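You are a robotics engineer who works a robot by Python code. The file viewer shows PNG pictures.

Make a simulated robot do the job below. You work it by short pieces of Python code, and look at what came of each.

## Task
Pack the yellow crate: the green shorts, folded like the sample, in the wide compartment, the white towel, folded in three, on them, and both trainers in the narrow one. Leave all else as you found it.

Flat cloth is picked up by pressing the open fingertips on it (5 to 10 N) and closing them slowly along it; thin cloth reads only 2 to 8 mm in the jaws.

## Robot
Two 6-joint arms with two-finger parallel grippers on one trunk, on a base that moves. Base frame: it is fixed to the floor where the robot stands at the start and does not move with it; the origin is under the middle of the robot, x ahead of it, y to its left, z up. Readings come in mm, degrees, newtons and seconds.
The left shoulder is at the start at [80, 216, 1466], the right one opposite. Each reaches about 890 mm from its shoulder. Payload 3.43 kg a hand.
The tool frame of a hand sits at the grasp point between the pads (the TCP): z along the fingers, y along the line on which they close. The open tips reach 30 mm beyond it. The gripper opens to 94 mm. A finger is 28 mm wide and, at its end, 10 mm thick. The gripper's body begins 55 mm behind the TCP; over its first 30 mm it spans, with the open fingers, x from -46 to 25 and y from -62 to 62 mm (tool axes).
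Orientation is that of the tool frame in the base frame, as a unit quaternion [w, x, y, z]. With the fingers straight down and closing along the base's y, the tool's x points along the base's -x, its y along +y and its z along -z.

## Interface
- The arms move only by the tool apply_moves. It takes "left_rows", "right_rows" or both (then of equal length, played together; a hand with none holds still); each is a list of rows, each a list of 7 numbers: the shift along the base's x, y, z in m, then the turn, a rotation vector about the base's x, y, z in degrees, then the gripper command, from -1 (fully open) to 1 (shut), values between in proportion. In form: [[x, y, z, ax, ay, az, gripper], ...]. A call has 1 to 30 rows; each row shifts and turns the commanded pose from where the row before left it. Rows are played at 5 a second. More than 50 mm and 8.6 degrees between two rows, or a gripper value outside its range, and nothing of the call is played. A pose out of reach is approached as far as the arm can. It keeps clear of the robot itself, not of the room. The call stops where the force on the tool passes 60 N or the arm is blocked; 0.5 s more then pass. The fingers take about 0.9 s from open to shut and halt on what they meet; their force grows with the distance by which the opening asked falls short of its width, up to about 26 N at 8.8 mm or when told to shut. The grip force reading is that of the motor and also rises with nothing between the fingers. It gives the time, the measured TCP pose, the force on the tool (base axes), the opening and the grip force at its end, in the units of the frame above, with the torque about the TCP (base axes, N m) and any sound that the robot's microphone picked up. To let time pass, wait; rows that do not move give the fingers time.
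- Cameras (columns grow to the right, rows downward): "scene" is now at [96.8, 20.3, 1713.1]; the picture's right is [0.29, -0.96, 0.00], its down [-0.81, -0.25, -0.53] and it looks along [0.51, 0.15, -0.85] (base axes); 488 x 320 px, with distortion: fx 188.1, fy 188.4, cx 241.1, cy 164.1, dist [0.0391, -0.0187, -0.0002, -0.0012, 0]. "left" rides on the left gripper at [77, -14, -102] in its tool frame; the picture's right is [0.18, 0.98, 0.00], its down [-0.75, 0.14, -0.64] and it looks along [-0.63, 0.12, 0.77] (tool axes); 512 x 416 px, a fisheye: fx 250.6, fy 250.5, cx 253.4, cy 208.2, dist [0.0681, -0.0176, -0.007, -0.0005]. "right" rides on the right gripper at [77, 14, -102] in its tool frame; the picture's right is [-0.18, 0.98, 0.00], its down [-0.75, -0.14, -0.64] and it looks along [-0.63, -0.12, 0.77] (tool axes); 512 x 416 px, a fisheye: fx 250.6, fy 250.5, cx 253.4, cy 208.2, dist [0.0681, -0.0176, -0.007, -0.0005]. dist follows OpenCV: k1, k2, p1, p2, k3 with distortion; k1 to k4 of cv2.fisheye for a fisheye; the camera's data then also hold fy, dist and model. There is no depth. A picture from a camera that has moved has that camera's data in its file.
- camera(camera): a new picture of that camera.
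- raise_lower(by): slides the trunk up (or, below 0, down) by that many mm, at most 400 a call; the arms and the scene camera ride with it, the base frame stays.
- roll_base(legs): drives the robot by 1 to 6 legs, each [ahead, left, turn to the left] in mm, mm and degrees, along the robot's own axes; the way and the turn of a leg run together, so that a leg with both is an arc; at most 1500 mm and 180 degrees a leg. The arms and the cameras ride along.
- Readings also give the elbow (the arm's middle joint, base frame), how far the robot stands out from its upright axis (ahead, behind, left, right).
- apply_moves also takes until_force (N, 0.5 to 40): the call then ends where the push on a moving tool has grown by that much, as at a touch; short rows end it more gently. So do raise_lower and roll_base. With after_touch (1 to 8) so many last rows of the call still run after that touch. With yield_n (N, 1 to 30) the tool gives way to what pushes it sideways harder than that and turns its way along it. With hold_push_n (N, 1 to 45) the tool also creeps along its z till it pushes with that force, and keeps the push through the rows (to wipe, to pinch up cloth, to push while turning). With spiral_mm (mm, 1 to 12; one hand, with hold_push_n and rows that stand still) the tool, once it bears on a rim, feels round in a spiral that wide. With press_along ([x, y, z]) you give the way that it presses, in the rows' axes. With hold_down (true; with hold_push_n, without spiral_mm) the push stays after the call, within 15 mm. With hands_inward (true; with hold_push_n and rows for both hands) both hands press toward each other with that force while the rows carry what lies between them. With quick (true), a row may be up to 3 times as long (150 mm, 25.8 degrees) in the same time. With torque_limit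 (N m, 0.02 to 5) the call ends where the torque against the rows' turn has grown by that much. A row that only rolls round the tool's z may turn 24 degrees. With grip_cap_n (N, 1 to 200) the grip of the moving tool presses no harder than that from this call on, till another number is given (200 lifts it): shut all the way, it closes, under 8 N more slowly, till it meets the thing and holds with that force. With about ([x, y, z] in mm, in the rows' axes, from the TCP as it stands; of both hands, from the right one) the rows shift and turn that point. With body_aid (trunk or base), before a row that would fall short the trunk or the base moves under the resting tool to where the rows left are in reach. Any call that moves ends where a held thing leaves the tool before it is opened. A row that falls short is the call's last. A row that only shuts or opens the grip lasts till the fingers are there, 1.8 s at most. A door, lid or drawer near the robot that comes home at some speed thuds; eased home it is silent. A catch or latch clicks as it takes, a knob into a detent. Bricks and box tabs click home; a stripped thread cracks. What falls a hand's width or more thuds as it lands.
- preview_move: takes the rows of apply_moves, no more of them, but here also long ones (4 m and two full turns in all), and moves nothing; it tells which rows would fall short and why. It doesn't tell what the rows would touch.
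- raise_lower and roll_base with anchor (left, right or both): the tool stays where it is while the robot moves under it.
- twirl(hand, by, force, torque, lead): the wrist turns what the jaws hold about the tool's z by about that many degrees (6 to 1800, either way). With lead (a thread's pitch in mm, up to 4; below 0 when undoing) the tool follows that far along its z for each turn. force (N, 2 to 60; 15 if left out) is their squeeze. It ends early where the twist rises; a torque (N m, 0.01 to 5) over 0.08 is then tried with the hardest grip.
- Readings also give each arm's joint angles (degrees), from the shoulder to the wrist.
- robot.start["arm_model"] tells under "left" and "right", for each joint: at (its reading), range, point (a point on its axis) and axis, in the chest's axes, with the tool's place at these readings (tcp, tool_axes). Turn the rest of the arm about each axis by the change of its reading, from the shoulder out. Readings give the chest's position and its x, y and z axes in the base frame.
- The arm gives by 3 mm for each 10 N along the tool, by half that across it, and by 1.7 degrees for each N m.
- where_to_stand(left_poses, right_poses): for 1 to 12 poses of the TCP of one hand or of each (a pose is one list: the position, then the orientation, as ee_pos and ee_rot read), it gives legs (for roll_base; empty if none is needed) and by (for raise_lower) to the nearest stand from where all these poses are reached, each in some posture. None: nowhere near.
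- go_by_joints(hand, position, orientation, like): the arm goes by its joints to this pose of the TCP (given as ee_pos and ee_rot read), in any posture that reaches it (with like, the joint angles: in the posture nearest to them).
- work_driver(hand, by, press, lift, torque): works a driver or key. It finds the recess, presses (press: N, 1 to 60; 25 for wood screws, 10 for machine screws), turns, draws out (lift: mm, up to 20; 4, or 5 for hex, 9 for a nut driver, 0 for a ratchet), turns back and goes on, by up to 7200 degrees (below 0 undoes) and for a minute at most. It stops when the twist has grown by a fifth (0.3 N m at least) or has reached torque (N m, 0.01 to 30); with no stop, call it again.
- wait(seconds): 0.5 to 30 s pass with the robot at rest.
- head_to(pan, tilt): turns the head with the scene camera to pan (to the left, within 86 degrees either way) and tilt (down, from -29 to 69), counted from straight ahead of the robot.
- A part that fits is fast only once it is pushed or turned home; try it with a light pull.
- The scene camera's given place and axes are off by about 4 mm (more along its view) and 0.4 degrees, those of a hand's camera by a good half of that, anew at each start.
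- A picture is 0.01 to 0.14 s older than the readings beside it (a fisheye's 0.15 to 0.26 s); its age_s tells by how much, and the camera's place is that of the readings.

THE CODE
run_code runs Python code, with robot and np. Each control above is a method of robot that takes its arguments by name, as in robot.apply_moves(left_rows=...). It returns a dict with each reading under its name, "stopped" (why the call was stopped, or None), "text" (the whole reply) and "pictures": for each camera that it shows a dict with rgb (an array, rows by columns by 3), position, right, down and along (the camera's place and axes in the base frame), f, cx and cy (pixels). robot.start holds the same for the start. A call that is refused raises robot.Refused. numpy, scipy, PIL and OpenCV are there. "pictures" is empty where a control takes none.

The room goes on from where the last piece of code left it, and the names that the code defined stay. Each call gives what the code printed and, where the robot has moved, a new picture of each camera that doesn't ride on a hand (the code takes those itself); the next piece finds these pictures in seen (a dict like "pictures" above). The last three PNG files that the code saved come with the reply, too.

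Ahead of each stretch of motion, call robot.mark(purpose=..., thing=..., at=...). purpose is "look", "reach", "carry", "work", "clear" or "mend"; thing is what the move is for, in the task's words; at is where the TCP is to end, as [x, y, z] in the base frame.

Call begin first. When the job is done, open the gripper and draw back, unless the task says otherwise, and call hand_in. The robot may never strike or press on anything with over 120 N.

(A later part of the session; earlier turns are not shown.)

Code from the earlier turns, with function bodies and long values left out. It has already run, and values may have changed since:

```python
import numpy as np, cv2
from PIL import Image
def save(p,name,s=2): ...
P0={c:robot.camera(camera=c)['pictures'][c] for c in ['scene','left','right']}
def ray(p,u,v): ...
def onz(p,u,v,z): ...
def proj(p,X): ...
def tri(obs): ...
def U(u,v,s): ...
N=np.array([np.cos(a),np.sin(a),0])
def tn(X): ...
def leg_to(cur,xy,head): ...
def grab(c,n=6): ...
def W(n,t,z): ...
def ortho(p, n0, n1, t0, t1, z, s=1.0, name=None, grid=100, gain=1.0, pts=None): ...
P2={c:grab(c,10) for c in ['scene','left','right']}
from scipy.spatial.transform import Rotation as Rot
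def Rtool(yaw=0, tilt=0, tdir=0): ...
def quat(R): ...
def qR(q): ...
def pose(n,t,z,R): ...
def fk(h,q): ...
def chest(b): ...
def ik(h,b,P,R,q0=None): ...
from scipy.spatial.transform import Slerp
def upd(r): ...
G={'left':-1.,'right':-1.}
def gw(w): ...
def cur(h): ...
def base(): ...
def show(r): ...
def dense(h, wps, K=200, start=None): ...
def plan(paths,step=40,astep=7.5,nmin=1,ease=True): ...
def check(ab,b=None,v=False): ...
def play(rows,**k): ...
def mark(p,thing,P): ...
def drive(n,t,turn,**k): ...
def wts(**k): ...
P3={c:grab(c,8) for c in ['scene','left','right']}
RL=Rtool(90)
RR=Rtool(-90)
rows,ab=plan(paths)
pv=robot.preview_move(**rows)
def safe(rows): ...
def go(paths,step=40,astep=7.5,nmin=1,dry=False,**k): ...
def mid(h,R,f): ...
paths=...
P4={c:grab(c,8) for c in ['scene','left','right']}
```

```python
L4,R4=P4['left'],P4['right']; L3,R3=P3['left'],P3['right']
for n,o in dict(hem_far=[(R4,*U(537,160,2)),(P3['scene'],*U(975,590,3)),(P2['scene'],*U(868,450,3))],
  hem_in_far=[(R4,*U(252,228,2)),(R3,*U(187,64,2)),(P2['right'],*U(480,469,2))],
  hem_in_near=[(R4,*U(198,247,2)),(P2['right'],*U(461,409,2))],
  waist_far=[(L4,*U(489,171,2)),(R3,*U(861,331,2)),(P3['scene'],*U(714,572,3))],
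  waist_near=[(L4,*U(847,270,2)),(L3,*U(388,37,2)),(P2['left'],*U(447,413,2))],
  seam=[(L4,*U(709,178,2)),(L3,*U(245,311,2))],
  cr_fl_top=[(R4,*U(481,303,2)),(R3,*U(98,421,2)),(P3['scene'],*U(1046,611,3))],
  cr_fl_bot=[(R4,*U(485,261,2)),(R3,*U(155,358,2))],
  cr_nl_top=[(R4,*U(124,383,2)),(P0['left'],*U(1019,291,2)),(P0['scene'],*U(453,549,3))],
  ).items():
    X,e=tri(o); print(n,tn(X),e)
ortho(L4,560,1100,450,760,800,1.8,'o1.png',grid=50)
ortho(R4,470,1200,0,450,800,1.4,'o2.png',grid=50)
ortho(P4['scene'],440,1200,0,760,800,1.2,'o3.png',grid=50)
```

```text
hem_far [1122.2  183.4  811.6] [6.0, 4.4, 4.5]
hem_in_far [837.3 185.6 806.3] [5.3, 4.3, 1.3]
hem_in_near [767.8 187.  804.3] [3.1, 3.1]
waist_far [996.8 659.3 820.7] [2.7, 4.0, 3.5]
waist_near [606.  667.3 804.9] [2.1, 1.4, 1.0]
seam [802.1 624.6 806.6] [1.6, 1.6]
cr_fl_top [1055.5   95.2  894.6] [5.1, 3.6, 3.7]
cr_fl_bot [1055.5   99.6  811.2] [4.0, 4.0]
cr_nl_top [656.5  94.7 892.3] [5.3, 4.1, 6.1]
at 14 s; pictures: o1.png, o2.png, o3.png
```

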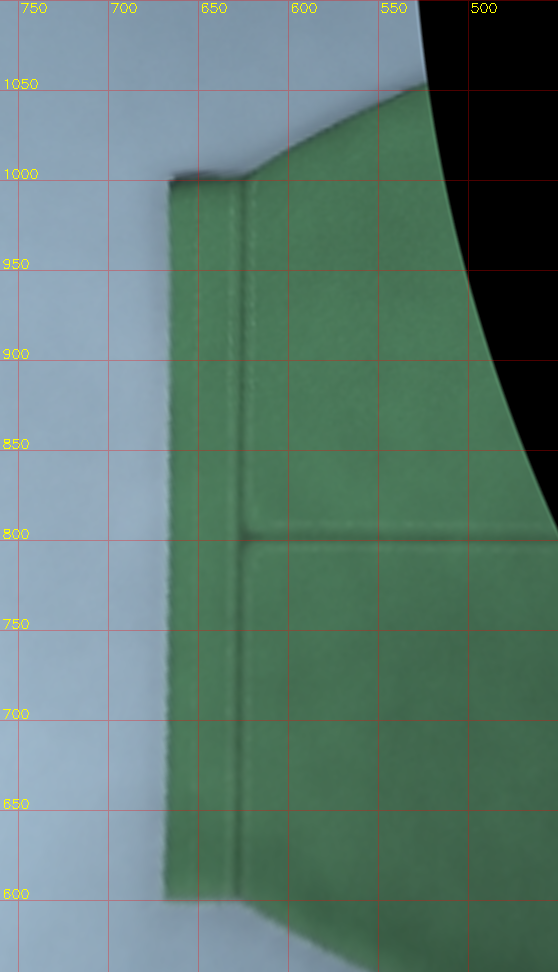

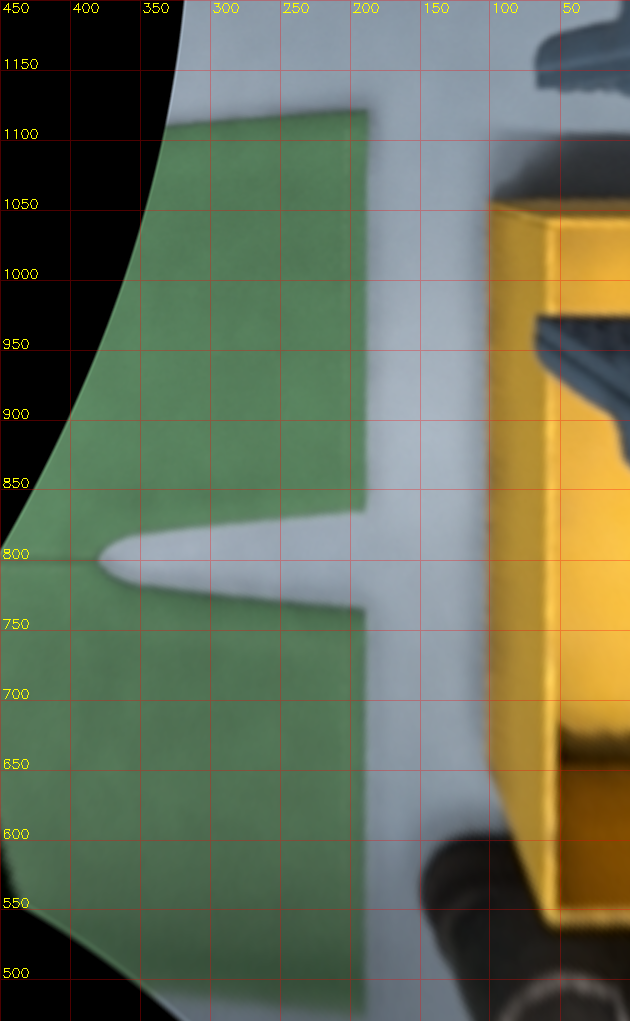

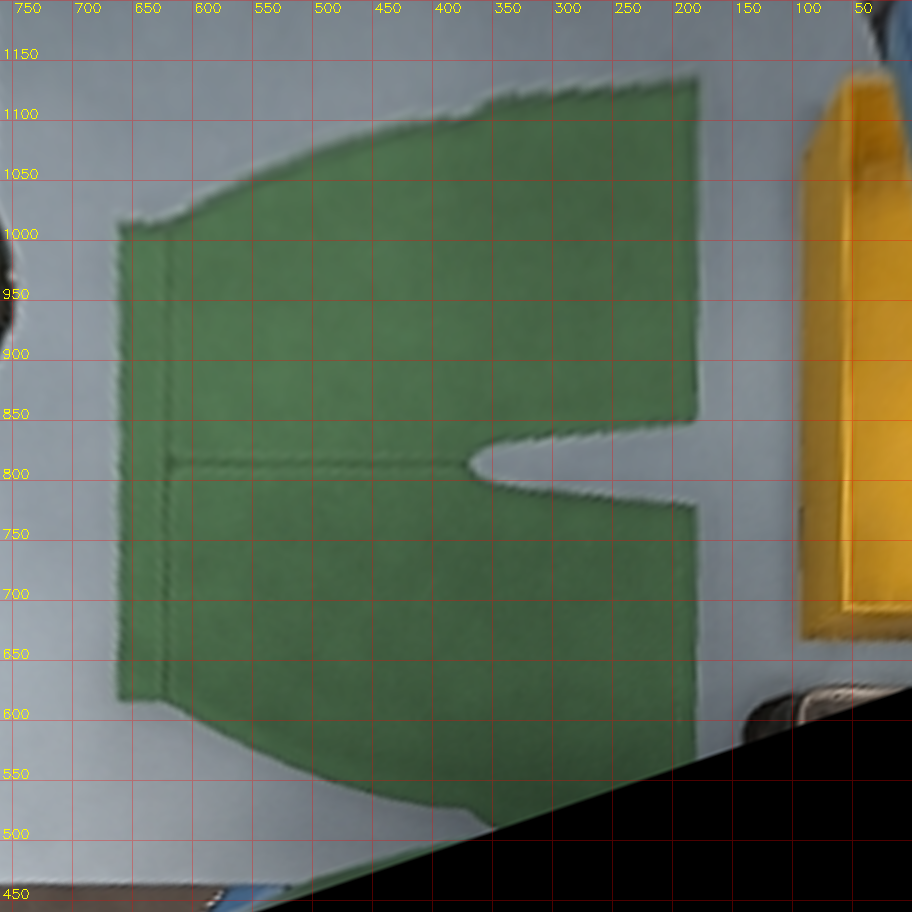

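```python
mark("reach","the green shorts",W(1097,205,890))
show(robot.raise_lower(by=-270))
P5={c:grab(c,4) for c in ['scene','left','right']}
save(P5['left'],'left.png',2)
im1=ortho(P5['left'],880,1100,570,740,805,3,grid=25,pts=[tn(cur('left')[0])])
im2=ortho(P5['right'],980,1200,110,280,805,3,grid=25,pts=[tn(cur('right')[0])])
Image.fromarray(np.hstack([im1,im2])).save('o1.png')
```

```text
t 18.4 stopped: None base [ 316.2  405.9   13.8 1196.1]
  left [985.8 639.8 890.9] F [0.7 0.4 0.2] w 43.5 gf 0.1 q [-13.4, 57.7, 0.0, 50.2, -0.2, -107.8, 89.7] elb [ 671.9  637.3 1034. ]
  right [1097.2  204.4  890.3] F [0.1 0.1 1.4] w 42.9 gf 0.0 q [14.8, 60.0, 0.0, 45.5, 0.1, -105.3, 89.0] elb [ 780.9  210.  1047. ]
at 18 s; pictures: scene, left.png, o1.png
```

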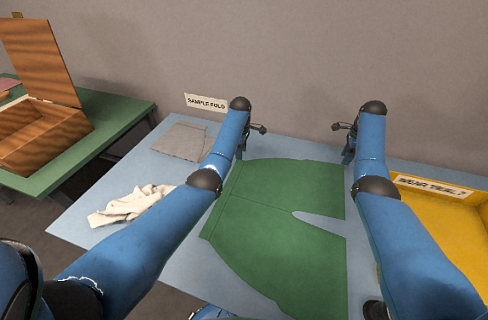

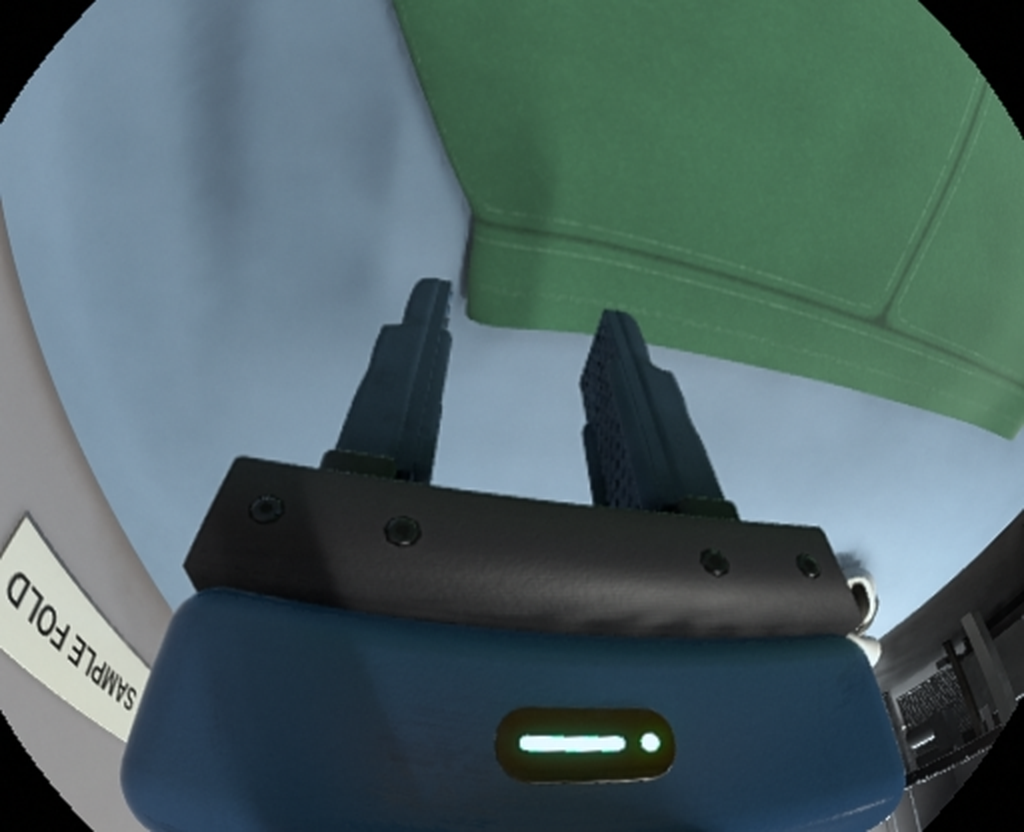

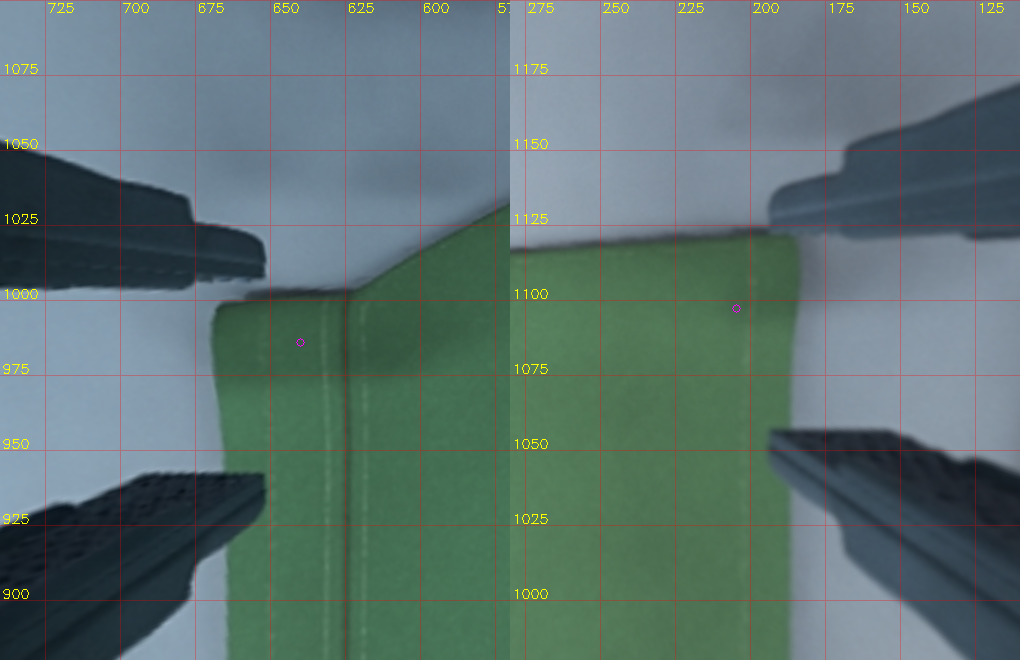

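```python
mark("reach","the green shorts",W(1101,207,835))
go({'left':[(W(981,647,846),RL)],'right':[(W(1101,207,846),RR)]},step=25)
def still(h,n,g=None): return [[0,0,0,0,0,0,G[h] if g is None else g] for _ in range(n)]
r=play({'left_rows':still('left',5),'right_rows':still('right',5)},hold_push_n=7)
def two(name='o1.png'):
    global PL,PR
    PL=grab('left',2);PR=grab('right',2)
    Image.fromarray(np.hstack([PL['rgb'][:300],PR['rgb'][:300]])).resize((1536,450),Image.LANCZOS).save(name)
two()
```

```text
left 3 rows maxerr 0.0 qmin [ -13.1   55.8   45.9   -0.1 -105.2   88.9] qmax [ -12.7   57.6   47.6   -0.  -101.7   89.4] min elbow z 1023
right 3 rows maxerr 0.0 qmin [  14.5   60.9   34.2    0.  -101.6   89.1] qmax [ 14.7  61.5  40.8   0.  -95.7  89.3] min elbow z 1052
t 19.5 stopped: None base [ 316.2  405.9   13.8 1196. ]
  left [980.4 647.2 845.2] F [0.1 1.6 1. ] w 43.5 gf 0.0 q [-12.7, 54.4, 0.0, 48.6, -0.2, -102.9, 89.1] elb [ 662.3  640.9 1015. ]
  right [1101.2  206.7  845.5] F [0.1 0.2 2. ] w 42.9 gf 0.1 q [14.6, 60.0, 0.0, 37.3, 0.1, -97.3, 89.2] elb [ 781.   211.4 1047. ]
  > left joints allow a turn about the tool's z of: [260.0, -80.0]
  > right joints allow a turn about the tool's z of: [80.0, -260.0]
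t 21.1 stopped: None base [ 316.2  405.9   13.8 1196. ]
  left [981.  646.8 834.4] F [1.4 1.1 1.3] w 41.7 gf 1.0 q [-12.7, 54.3, 0.0, 46.7, -0.2, -101.1, 89.1] elb [ 661.5  640.2 1015. ]
  right [1101.   206.7  838.2] F [-0.5 -0.2  1.8] w 42.9 gf 0.0 q [14.6, 59.9, 0.0, 36.1, 0.1, -96.0, 89.2] elb [ 780.3  210.8 1047. ]
  > left_mean force: [-0.41, 1.37, 0.88]
  > right_mean force: [0.16, -0.33, 1.54]
  > left joints allow a turn about the tool's z of: [260.0, -80.0]
  > right joints allow a turn about the tool's z of: [80.0, -260.0]
at 21 s; pictures: scene, o1.png
```

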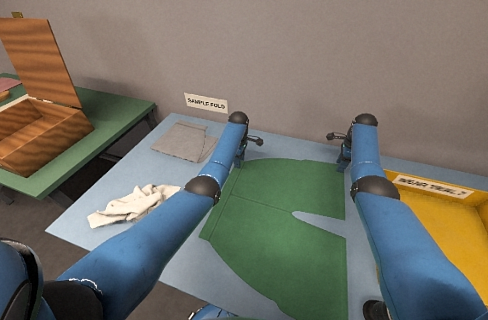

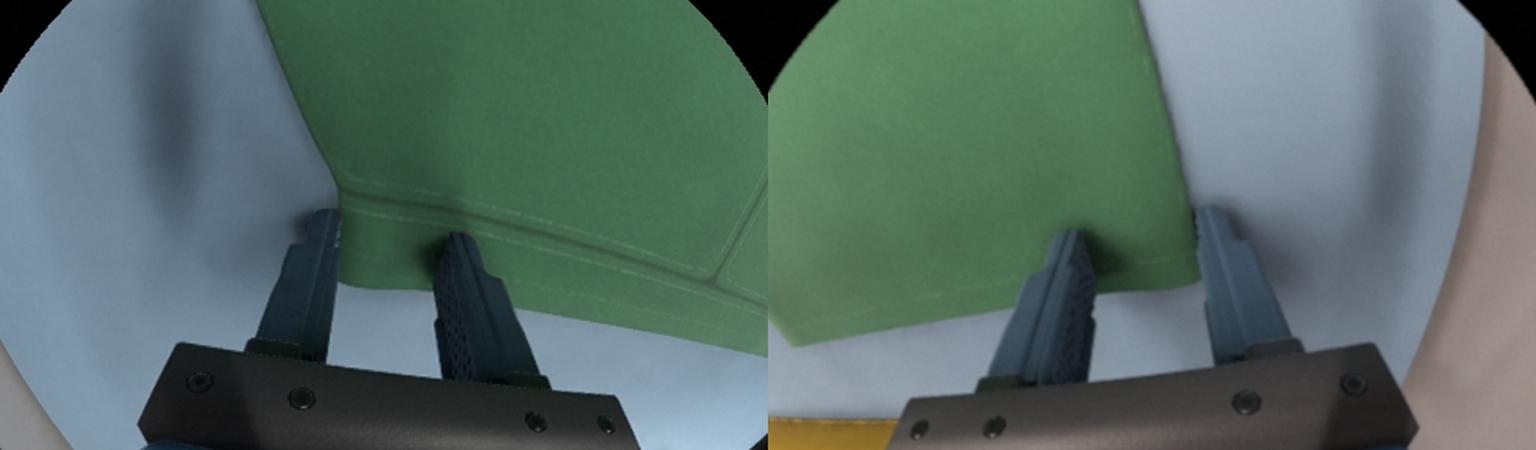

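```python
r=play({'left_rows':still('left',7),'right_rows':still('right',7)},hold_push_n=7)
two()
```

```text
t 22.7 stopped: None base [ 316.2  405.9   13.8 1196.1]
  left [980.6 646.8 833. ] F [0.6 1.1 7.4] w 41.4 gf 0.0 q [-12.7, 54.5, 0.0, 46.0, -0.2, -100.6, 89.1] elb [ 662.9  640.1 1016. ]
  right [1100.4  206.4  832.4] F [0.4 0.3 6.4] w 42.0 gf 0.0 q [14.6, 60.0, 0.0, 34.8, 0.1, -94.7, 89.2] elb [ 781.7  210.7 1047. ]
  > left_mean force: [-0.45, 1.43, 5.1]
  > right_mean force: [-0.1, -0.3, 2.57]
  > left joints allow a turn about the tool's z of: [260.0, -80.0]
  > right joints allow a turn about the tool's z of: [80.0, -260.0]
at 23 s; pictures: scene, o1.png
```

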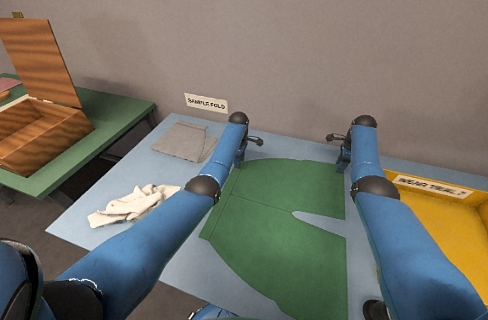

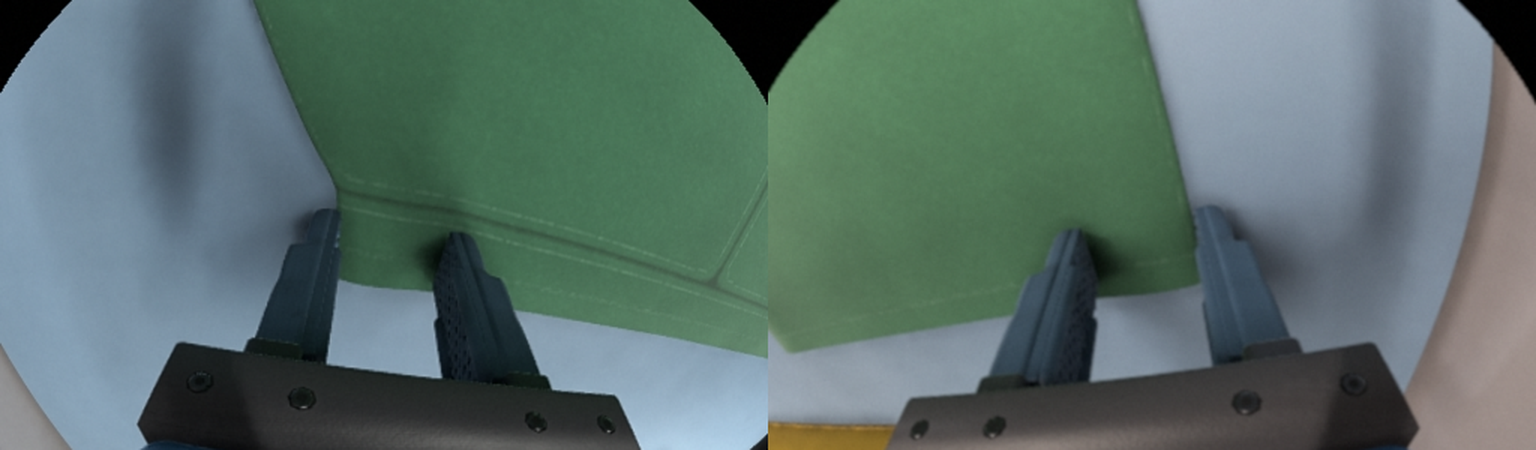

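```python
ZT=833.
def pinch_rows(h,shift,n=7,extra=3):
    g=np.linspace(G[h],1,n+1)[1:]
    rows=[[*(np.array(shift)/n/1000),0,0,0,float(x)] for x in g]
    return rows+[[0,0,0,0,0,0,1.]]*extra
mark("work","the green shorts",W(1085,207,833))
r=play({'left_rows':pinch_rows('left',-N*16),'right_rows':pinch_rows('right',-N*16)},hold_push_n=7)
two()
```

```text
t 24.9 stopped: None base [ 316.2  405.9   13.8 1196.1]
  left [965.2 647.1 833.5] F [ 2.8 -2.1  7.5] w 9.0 gf 25.1 q [-12.5, 50.2, 0.0, 54.6, 0.3, -104.4, 89.0] elb [647.3 641.2 993. ]
  right [1085.1  208.   833.2] F [2.2 1.3 7.9] w 8.1 gf 6.0 q [14.3, 55.0, 0.0, 45.0, -0.3, -100.1, 89.4] elb [ 766.9  212.5 1019. ]
  > left_mean force: [3.15, 0.86, 6.89]
  > right_mean force: [0.46, 2.43, 7.88]
  > left joints allow a turn about the tool's z of: [260.0, -80.0]
  > right joints allow a turn about the tool's z of: [80.0, -260.0]
at 25 s; pictures: scene, o1.png
```

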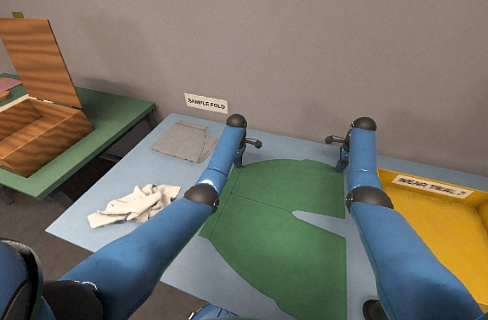

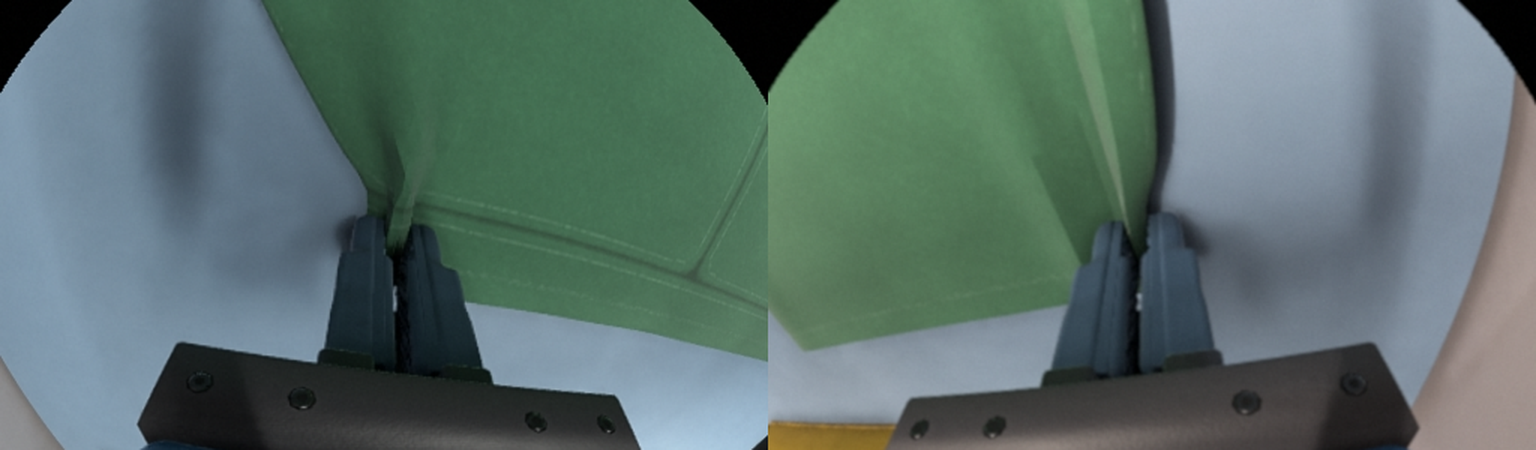

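```python
ZTAB=803.
def tip(n,t,h,R): return W(n,t,ZTAB+h)-R[:,2]*30
for b in [(129,470,6.4,1196),(100,450,6.4,1196),(60,430,0,1196),(129,470,6.4,1300),(60,430,0,1300)]:
  print(b)
  for tl in (20,35):
    for h,n,t,yaw in (('right',535,208,-90),('left',650,647,90)):
        R=Rtool(yaw,tl); print('  ',tl,h,*ik(h,b,tip(n,t,18,R),R,[0,0,110,0,-90,90]))
b=base()
for tl in (25,35,45):
  for h,n,t,hh,yaw in (('right',915,208,215,-90),('left',880,647,112,90)):
    R=Rtool(yaw,tl); print('  ',tl,h,*ik(h,b,tip(n,t,hh,R),R,[0,30,90,0,-90,90]))
```

```text
(129, 470, 6.4, 1196)
   20 right [  20.7   -9.4  145.7    5.4 -115.    79. ] 6.062018173937801 [210.1 270.2 832.6] [ 448.6  209.5 1036.7]
   20 left [ -13.2   14.8  117.5   -2.5 -112.4   95.5] 2.0968027711340948e-12 [311.8 677.9 855.3] [ 569.6  647.1 1041.8]
   35 right [ 26.1 -19.4 147.   12.1 -95.1  74.6] 12.364241949545564 [151.8 293.4 842.1] [ 409.9  201.  1006.6]
   35 left [-14.3   4.7 125.2  -4.6 -95.2  96.1] 1.8328944144338091e-13 [250.5 683.9 838.1] [ 515.2  647.1 1013.5]
(100, 450, 6.4, 1196)
   20 right [  14.7   -5.4  141.9    3.2 -115.    83.6] 5.749313603569555 [206.2 244.2 831.9] [ 449.   208.8 1037. ]
   20 left [ -10.    18.4  112.    -1.3 -110.5   92.9] 1.8195193361025623e-13 [304.4 663.7 864. ] [ 569.6  647.1 1041.8]
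   35 right [ 16.9 -16.5 146.3   6.  -95.3  81.9] 2.1396873190903298e-13 [137.3 256.8 838.1] [ 400.2  208.  1013.5]
   35 left [-10.5   8.5 120.3  -2.4 -93.9  93.2] 3.2975917822239464e-13 [245.3 666.6 843.3] [ 515.2  647.1 1013.5]
(60, 430, 0, 1196)
   20 right [   1.2    4.4  131.4    0.4 -115.    89.1] 2.7252540526611986 [204.2 213.1 837.7] [ 452.1  208.1 1039.5]
   20 left [   0.2   20.3  109.     0.1 -109.3   89.8] 1.384300562888302e-13 [300.5 646.1 869.3] [ 569.6  647.1 1041.8]
   35 right [  1.4  -6.3 137.5   0.8 -96.3  88.9] 1.2821173951404406e-12 [137.  214.4 831.9] [ 400.2  208.  1013.5]
   35 left [  0.2  10.5 117.5   0.1 -93.1  89.8] 7.687715999813702e-13 [242.5 646.  846.7] [ 515.2  647.1 1013.5]
(129, 470, 6.4, 1300)
   20 right [ 20.7 -17.7 132.2   4.9 -95.1  77. ] 2.640789615170644e-13 [159.6 283.1 943.7] [ 454.6  208.  1041.8]
   20 left [-13.2   7.4 106.8  -2.3 -94.3  96.2] 1.0638897657591755e-12 [266.9 683.2 945.6] [ 569.6  647.1 1041.8]
   35 right [ 25.  -28.2 133.9  11.1 -72.4  71.2] 3.024501193479367e-13 [100.9 308.8 963.3] [ 400.2  208.  1013.5]
   35 left [-14.3  -2.1 112.6  -4.7 -75.9  97.7] 6.117135937402421e-12 [207.8 689.8 936.7] [ 515.2  647.1 1013.5]
(60, 430, 0, 1300)
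   20 right [  1.2  -3.8 119.7   0.4 -95.9  89. ] 1.6263772357486676e-13 [152.8 214.1 936.1] [ 454.6  208.  1041.8]
   20 left [  0.2  13.7  98.4   0.1 -92.1  89.8] 5.427415031595158e-12 [261.4 646.  956.9] [ 569.6  647.1 1041.8]
   35 right [  1.4 -13.8 123.8   0.8 -75.   88.6] 1.1444750229528602e-12 [ 89.2 215.6 939.4] [ 400.2  208.  1013.5]
   35 left [  0.2   4.3 105.4   0.1 -74.7  89.8] 2.911217985260727e-13 [203.7 645.8 941.6] [ 515.2  647.1 1013.5]
   25 right [  15.1   24.3  135.     0.9 -115.    89.4] 65.62457872400856 [627.8 211.5 881.1] [ 774.8  208.2 1165.1]
   25 left [ -12.1   29.1  112.4    0.8 -115.    88.8] 5.368698951744491 [550.9 640.3 897.8] [ 777.3  647.  1123.3]
   35 right [  15.2   23.3  138.2    1.  -115.    89.5] 39.169863759903784 [622.2 211.3 878. ] [ 758.   208.  1167.5]
   35 left [ -12.    23.7  118.5    1.1 -107.2   88.8] 3.219707608597947e-13 [521.5 639.9 879.2] [ 745.2  647.1 1107.5]
   45 right [  15.2   22.4  141.1    1.2 -115.    89.5] 12.2384632544744 [617.5 211.2 875.4] [ 742.7  208.  1169.6]
   45 left [-11.8  16.9 123.5   1.4 -95.4  88.7] 2.9284923111946e-12 [482.8 639.1 860.3] [ 713.8  647.1 1081.2]
at 25 s; pictures: none, as the robot has not moved
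```

```python
RL1=Rtool(90,20); RR1=Rtool(-90,20)
mark("work","the green shorts",tip(990,208,185,RR1))
go({'left':[(tip(955,647,35,Rtool(90,5)),Rtool(90,5)),(tip(915,647,90,RL1),RL1)],'right':[(tip(1062,208,35,Rtool(-90,5)),Rtool(-90,5)),(tip(990,208,65,RR1),RR1)]},step=25,astep=5)
show(robot.raise_lower(by=120,anchor='left'))
two()
save(grab('scene',3),'scene.png',3)
```

```text
left 7 rows maxerr 0.0 qmin [ -12.6   35.    57.5    0.2 -113.9   88.8] qmax [ -12.3   49.7   98.9    0.6 -105.5   89. ] min elbow z 920
right 7 rows maxerr 0.0 qmin [  14.4   29.    50.8   -0.2 -113.5   89.3] qmax [  14.7   53.1  104.3    0.3 -102.6   89.4] min elbow z 897
t 26.8 stopped: None base [ 316.2  405.9   13.8 1196. ]
  left [904.4 646.5 917.2] F [ 1.7  0.3 -0.2] w 8.4 gf 24.0 q [-12.5, 34.4, 0.0, 99.4, 0.0, -114.4, 88.5] elb [580.6 639.2 918. ]
  right [979.7 207.1 893.1] F [0.2 1.1 2. ] w 7.5 gf 4.4 q [14.9, 28.3, 0.0, 105.1, 0.6, -113.4, 89.2] elb [652.7 211.9 895. ]
  > left joints allow a turn about the tool's z of: [260.0, -80.0]
  > right joints allow a turn about the tool's z of: [80.0, -260.0]
t 29.4 stopped: None base [ 316.2  405.9   13.8 1316.7]
  left [904.5 647.4 916.2] F [ 0.6 -0.9 -0.8] w 8.4 gf 23.7 q [-12.4, 25.3, 0.0, 90.5, 0.0, -96.4, 88.4] elb [ 534.5  639.1 1005. ]
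  right [ 979.6  207.2 1012.7] F [-1.   2.2  0.1] w 7.5 gf 4.5 q [14.9, 28.3, 0.0, 105.0, 0.6, -113.3, 89.2] elb [ 652.7  211.9 1015. ]
at 30 s; pictures: scene, o1.png, scene.png
```

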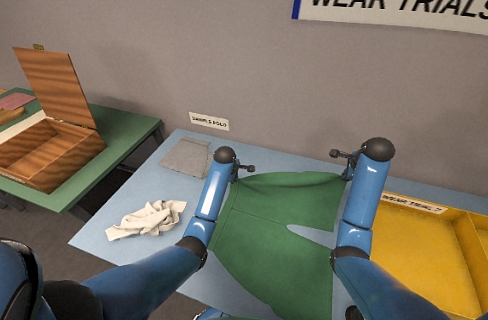

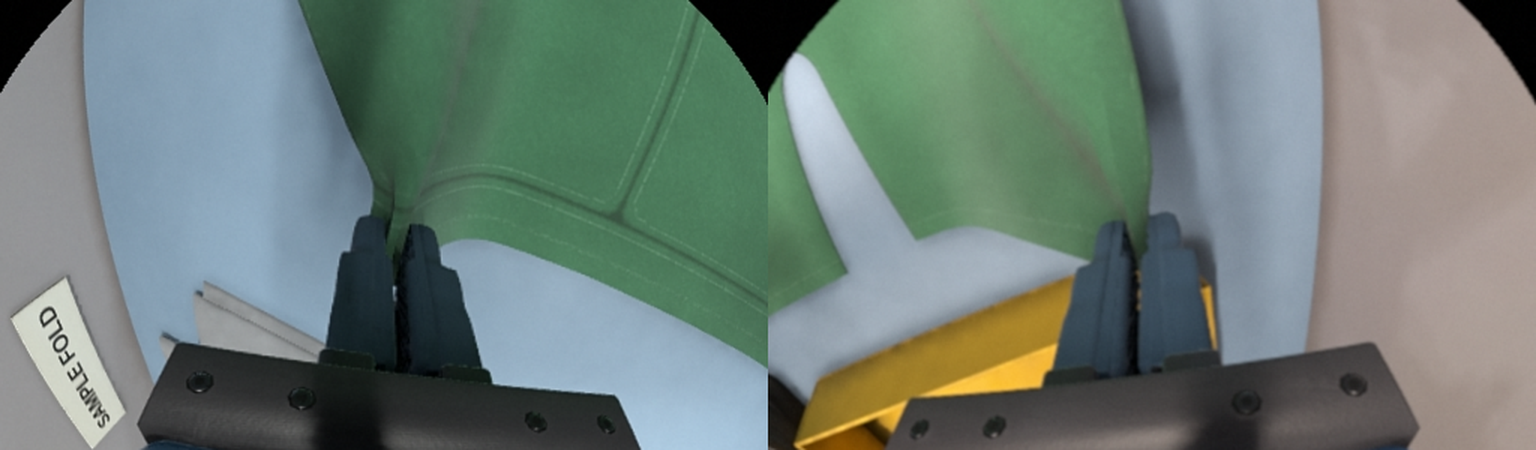

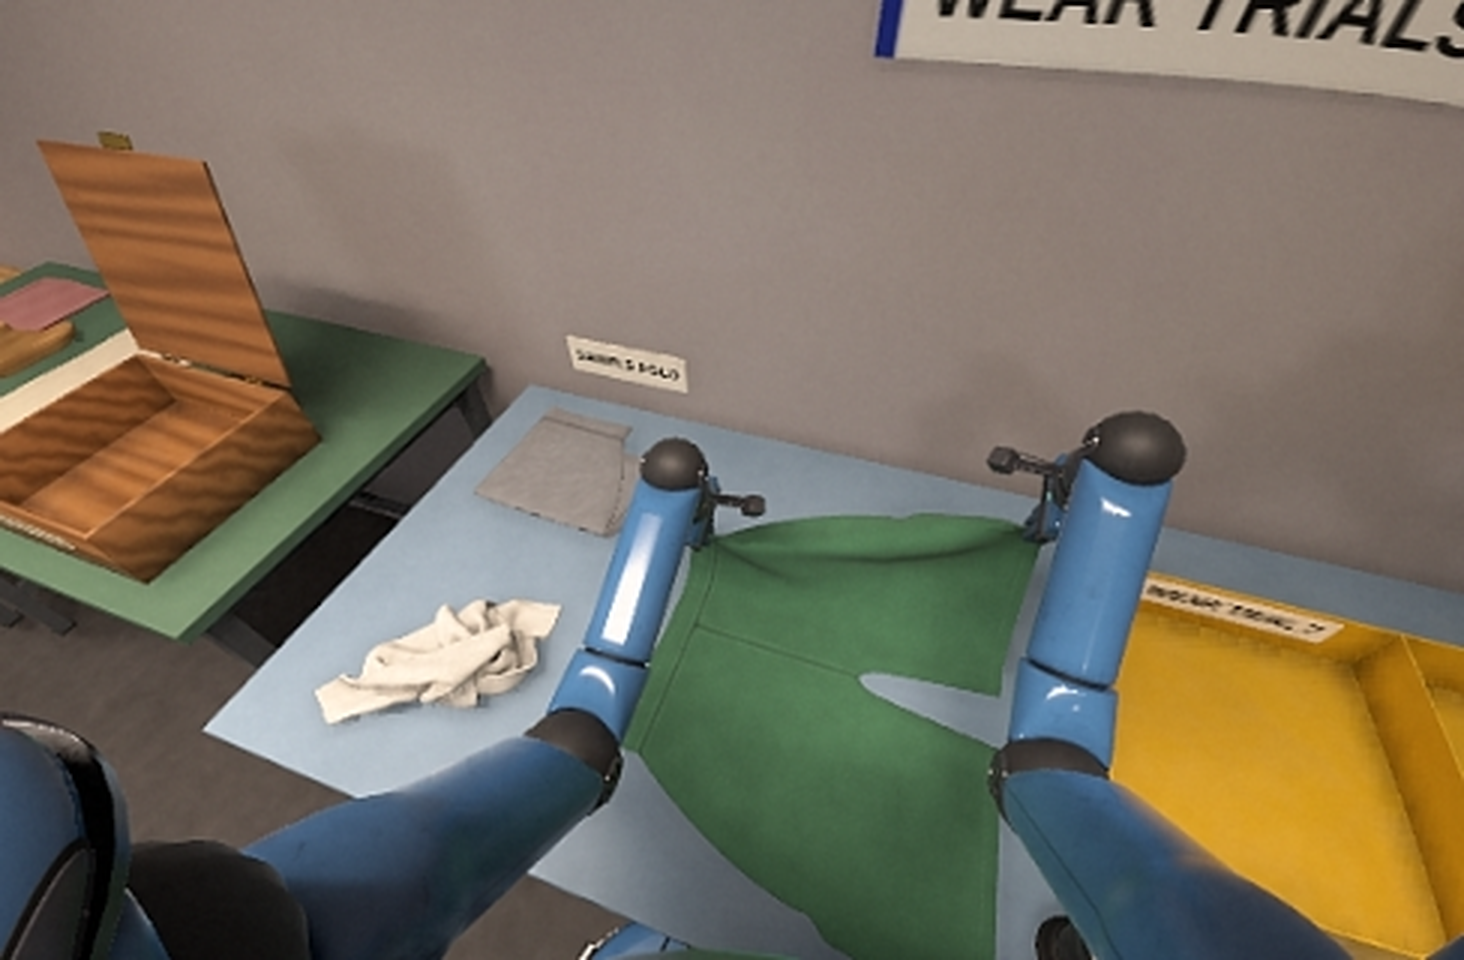

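```python
def ride(newb):
    c0,C0=chest(base()); c1,C1=chest((*newb,base()[3]))
    return {h:(c1+C1@C0.T@(cur(h)[0]-c0),C1@C0.T@cur(h)[1]) for h in ('left','right')}
def tipof(P,R): q=tn(P+R[:,2]*30); q[2]-=ZTAB; return q
def stand_for(h,n,t,turn):
    o=ride((0,0,turn)); q=tipof(*o[h]); return (n-q[0],t-q[1],turn)
nb=stand_for('left',700,649,1.0); o=ride(nb); print(nb,{h:tipof(*o[h]) for h in o})
mark("work","the green shorts",o['right'][0])
drive(*nb)
two()
save(grab('scene',3),'scene.png',3)
```

```text
(np.float64(63.08203522033887), np.float64(545.8000258337863), 1.0) {'left': array([700. , 649. ,  84.9]), 'right': array([675.9, 202.9, 181.5])}
t 32.2 stopped: None base [  64.9  548.4    0.8 1316.4]
  left [687.6 656.7 917.3] F [ 1.1  0.1 -1.3] w 8.4 gf 23.5 q [-12.4, 25.3, 0.0, 90.6, 0.0, -96.5, 88.4] elb [ 325.7  728.6 1005. ]
  right [ 665.2  210.7 1013.7] F [-0.5  2.1  0.2] w 7.5 gf 4.5 q [14.9, 28.3, 0.0, 105.0, 0.6, -113.4, 89.1] elb [ 347.7  285.9 1015. ]
at 32 s; pictures: scene, o1.png, scene.png
```

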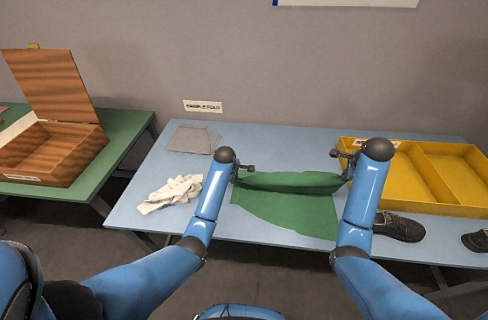

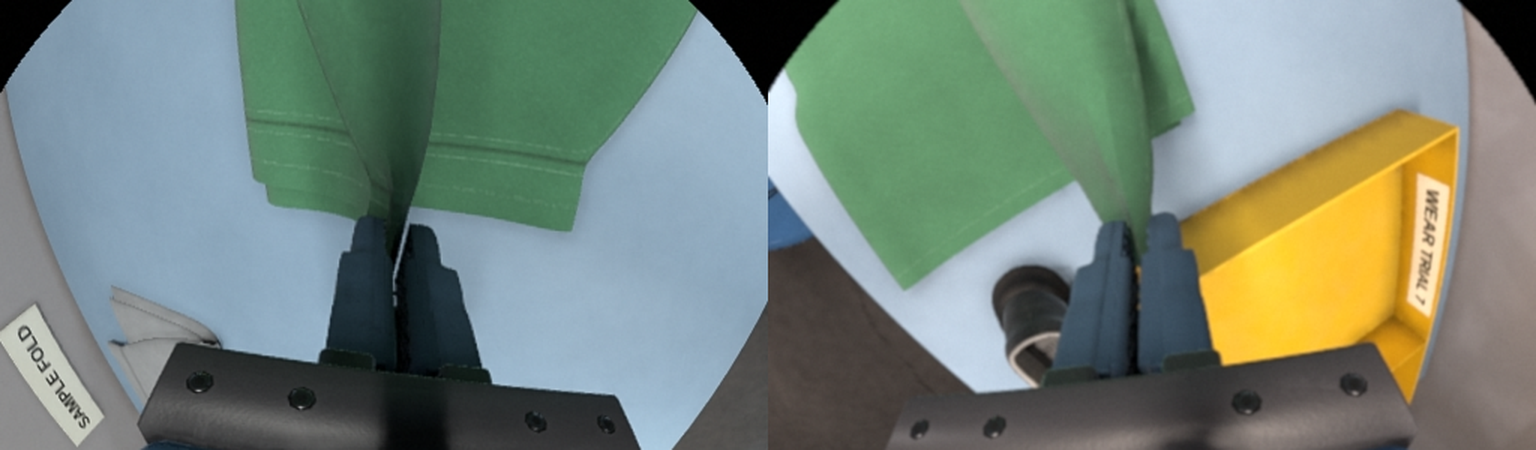

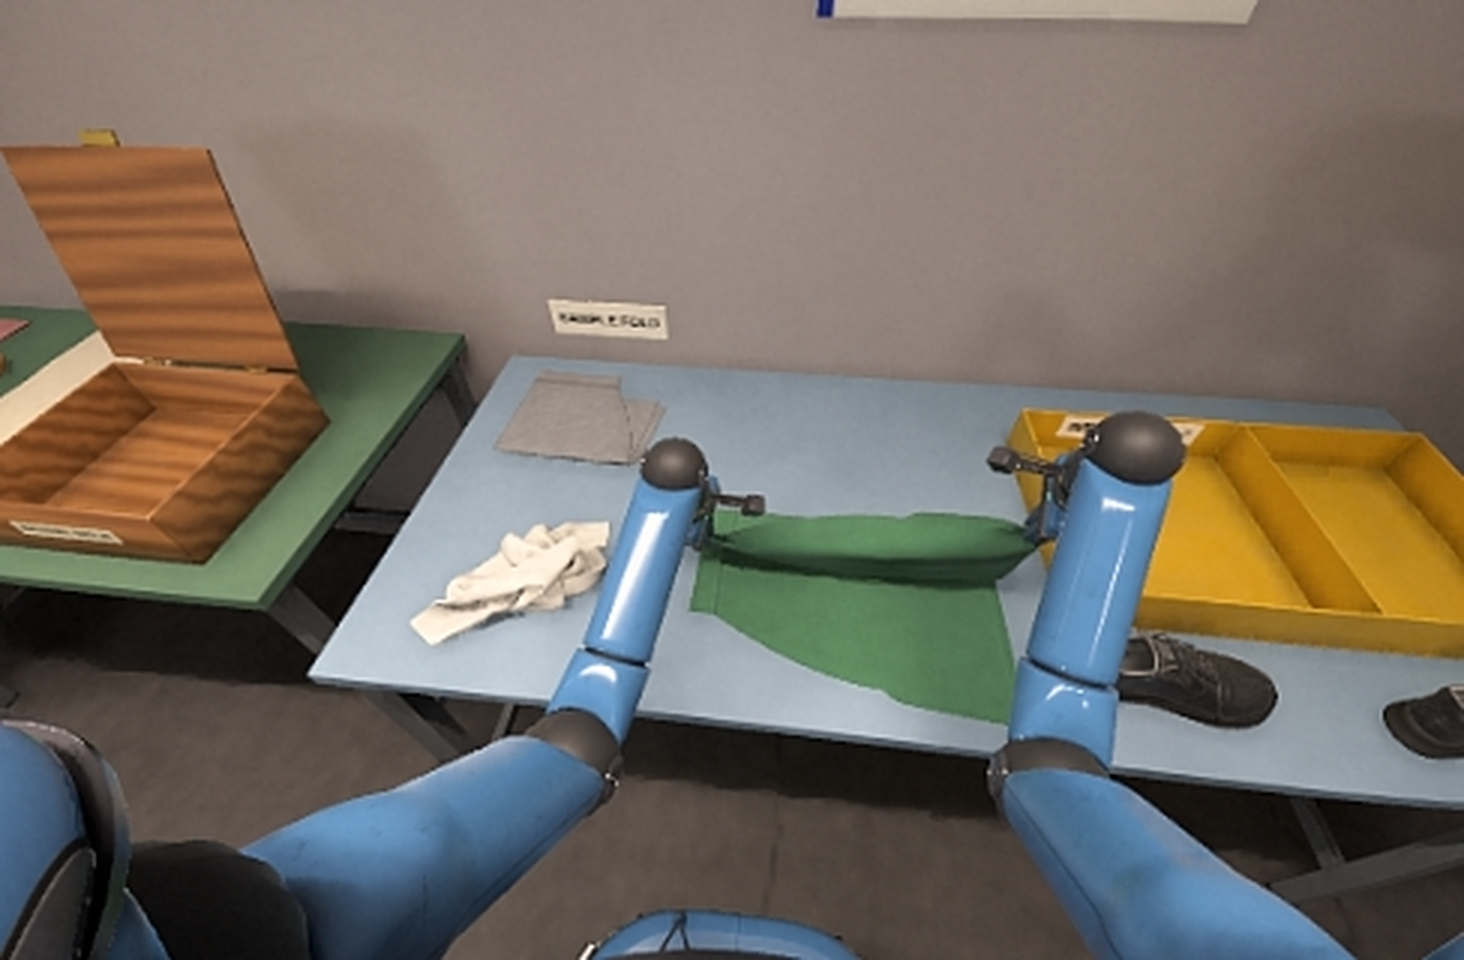

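```python
def UL(u,v): return U(u,v,1.5)
def UR(u,v): return U(u-768,v,1.5)
print(tn(onz(PL,*UL(572,231),804)),tn(onz(PR,*UR(905,290),804)),tn(onz(PL,*UL(253,178),812)),tn(onz(PR,*UR(1194,110),804)),tn(onz(PR,*UR(1080,180),804)))
RL2=Rtool(90,55); RR2=Rtool(-90,55)
mark("work","the green shorts",tip(535,208,55,RR2))
go({'left':[(tip(675,650,72,mid('left',RL2,.6)),mid('left',RL2,.6)),(tip(655,648,48,RL2),RL2)],'right':[(tip(595,208,145,mid('right',RR2,.6)),mid('right',RR2,.6)),(tip(535,208,60,RR2),RR2)]},step=30,astep=6)
two()
save(grab('scene',3),'scene.png',3)
```

```text
[611.2 667.  804. ] [489.2 192.8 804. ] [817.5 649.7 812. ] [789.  196.9 804. ] [673.4 188.9 804. ]
left 9 rows maxerr 0.0 qmin [-20.8  -2.1  93.8 -21.1 -94.2  89.6] qmax [-12.5  22.6 105.9  -0.7 -51.2 115.4] min elbow z 953
right 9 rows maxerr 0.0 qmin [  15.1  -19.5  109.5    1.6 -111.5   51. ] qmax [ 33.7  24.9 128.8  31.9 -57.2  88.1] min elbow z 953
PREVIEW: right hand would fall short: row 8, 9 (row 8: the arm would meet the robot's body; short by 6.0 mm and 1.0 degrees; the last pose is in reach with the trunk moved by -100.0 mm; with body_aid the robot looks for a place from which the rows are in reach)
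Traceback (most recent call last):
  File "code24", line 7, in <module>
    go({'left':[(tip(675,650,72,mid('left',RL2,.6)),mid('left',RL2,.6)),(tip(655,648,48,RL2),RL2)],'right':[(tip(595,208,145,mid('right',RR2,.6)),mid('right',RR2,.6)),(tip(535,208,60,RR2),RR2)]},step=30,astep=6)
    ~~^^^^^^^^^^^^^^^^^^^^^^^^^^^^^^^^^^^^^^^^^^^^^^^^^^^^^^^^^^^^^^^^^^^^^^^^^^^^^^^^^^^^^^^^^^^^^^^^^^^^^^^^^^^^^^^^^^^^^^^^^^^^^^^^^^^^^^^^^^^^^^^^^^^^^^^^^^^^^^^^^^^^^^^^^^^^^^^^^^^^^^^^^^^^^^^^^^^^^^^^^^^^^
  File "code15", line 9, in go
    if not safe(rows): raise RuntimeError('not reachable')
                       ^^^^^^^^^^^^^^^^^^^^^^^^^^^^^^^^^^^
RuntimeError: not reachable
at 32 s; pictures: scene
```

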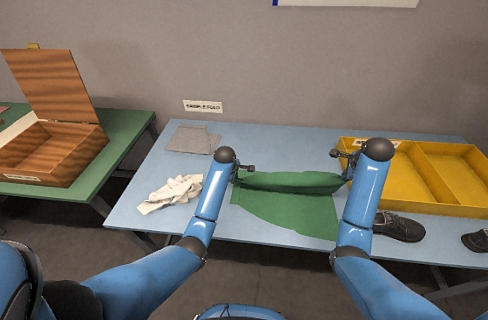

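```python
RL2=Rtool(90,50); RR2=Rtool(-90,40)
mark("work","the green shorts",tip(545,210,55,RR2))
go({'left':[(tip(680,650,72,mid('left',RL2,.6)),mid('left',RL2,.6)),(tip(662,648,45,RL2),RL2)],'right':[(tip(600,210,145,mid('right',RR2,.8)),mid('right',RR2,.8)),(tip(545,210,55,RR2),RR2)]},step=30,astep=6)
two()
save(grab('scene',3),'scene.png',3)
```

```text
left 8 rows maxerr 0.0 qmin [-19.8   1.   93.8 -17.2 -94.1  89.8] qmax [-12.5  22.6 104.4  -0.7 -57.4 111.9] min elbow z 955
right 8 rows maxerr 0.0 qmin [  15.3  -11.   109.7    1.8 -111.8   64.5] qmax [ 27.5  24.7 126.6  17.3 -75.7  87.5] min elbow z 952
t 34.5 stopped: None base [  64.9  548.4    0.8 1316.4]
  left [638.9 647.5 866.7] F [ 2.   0.8 -1.8] w 8.1 gf 22.0 q [-20.2, 1.1, 0.0, 103.4, -17.2, -57.2, 112.1] elb [182.7 750.7 955. ]
  right [526.  209.5 880.4] F [0.1 2.8 2.3] w 7.2 gf 3.5 q [28.1, -11.1, 0.0, 123.1, 17.3, -75.9, 64.3] elb [119.1 349.1 954. ]
  > left joints allow a turn about the tool's z of: [280.0, -60.0]
  > right joints allow a turn about the tool's z of: [100.0, -230.0]
at 35 s; pictures: scene, o1.png, scene.png
```

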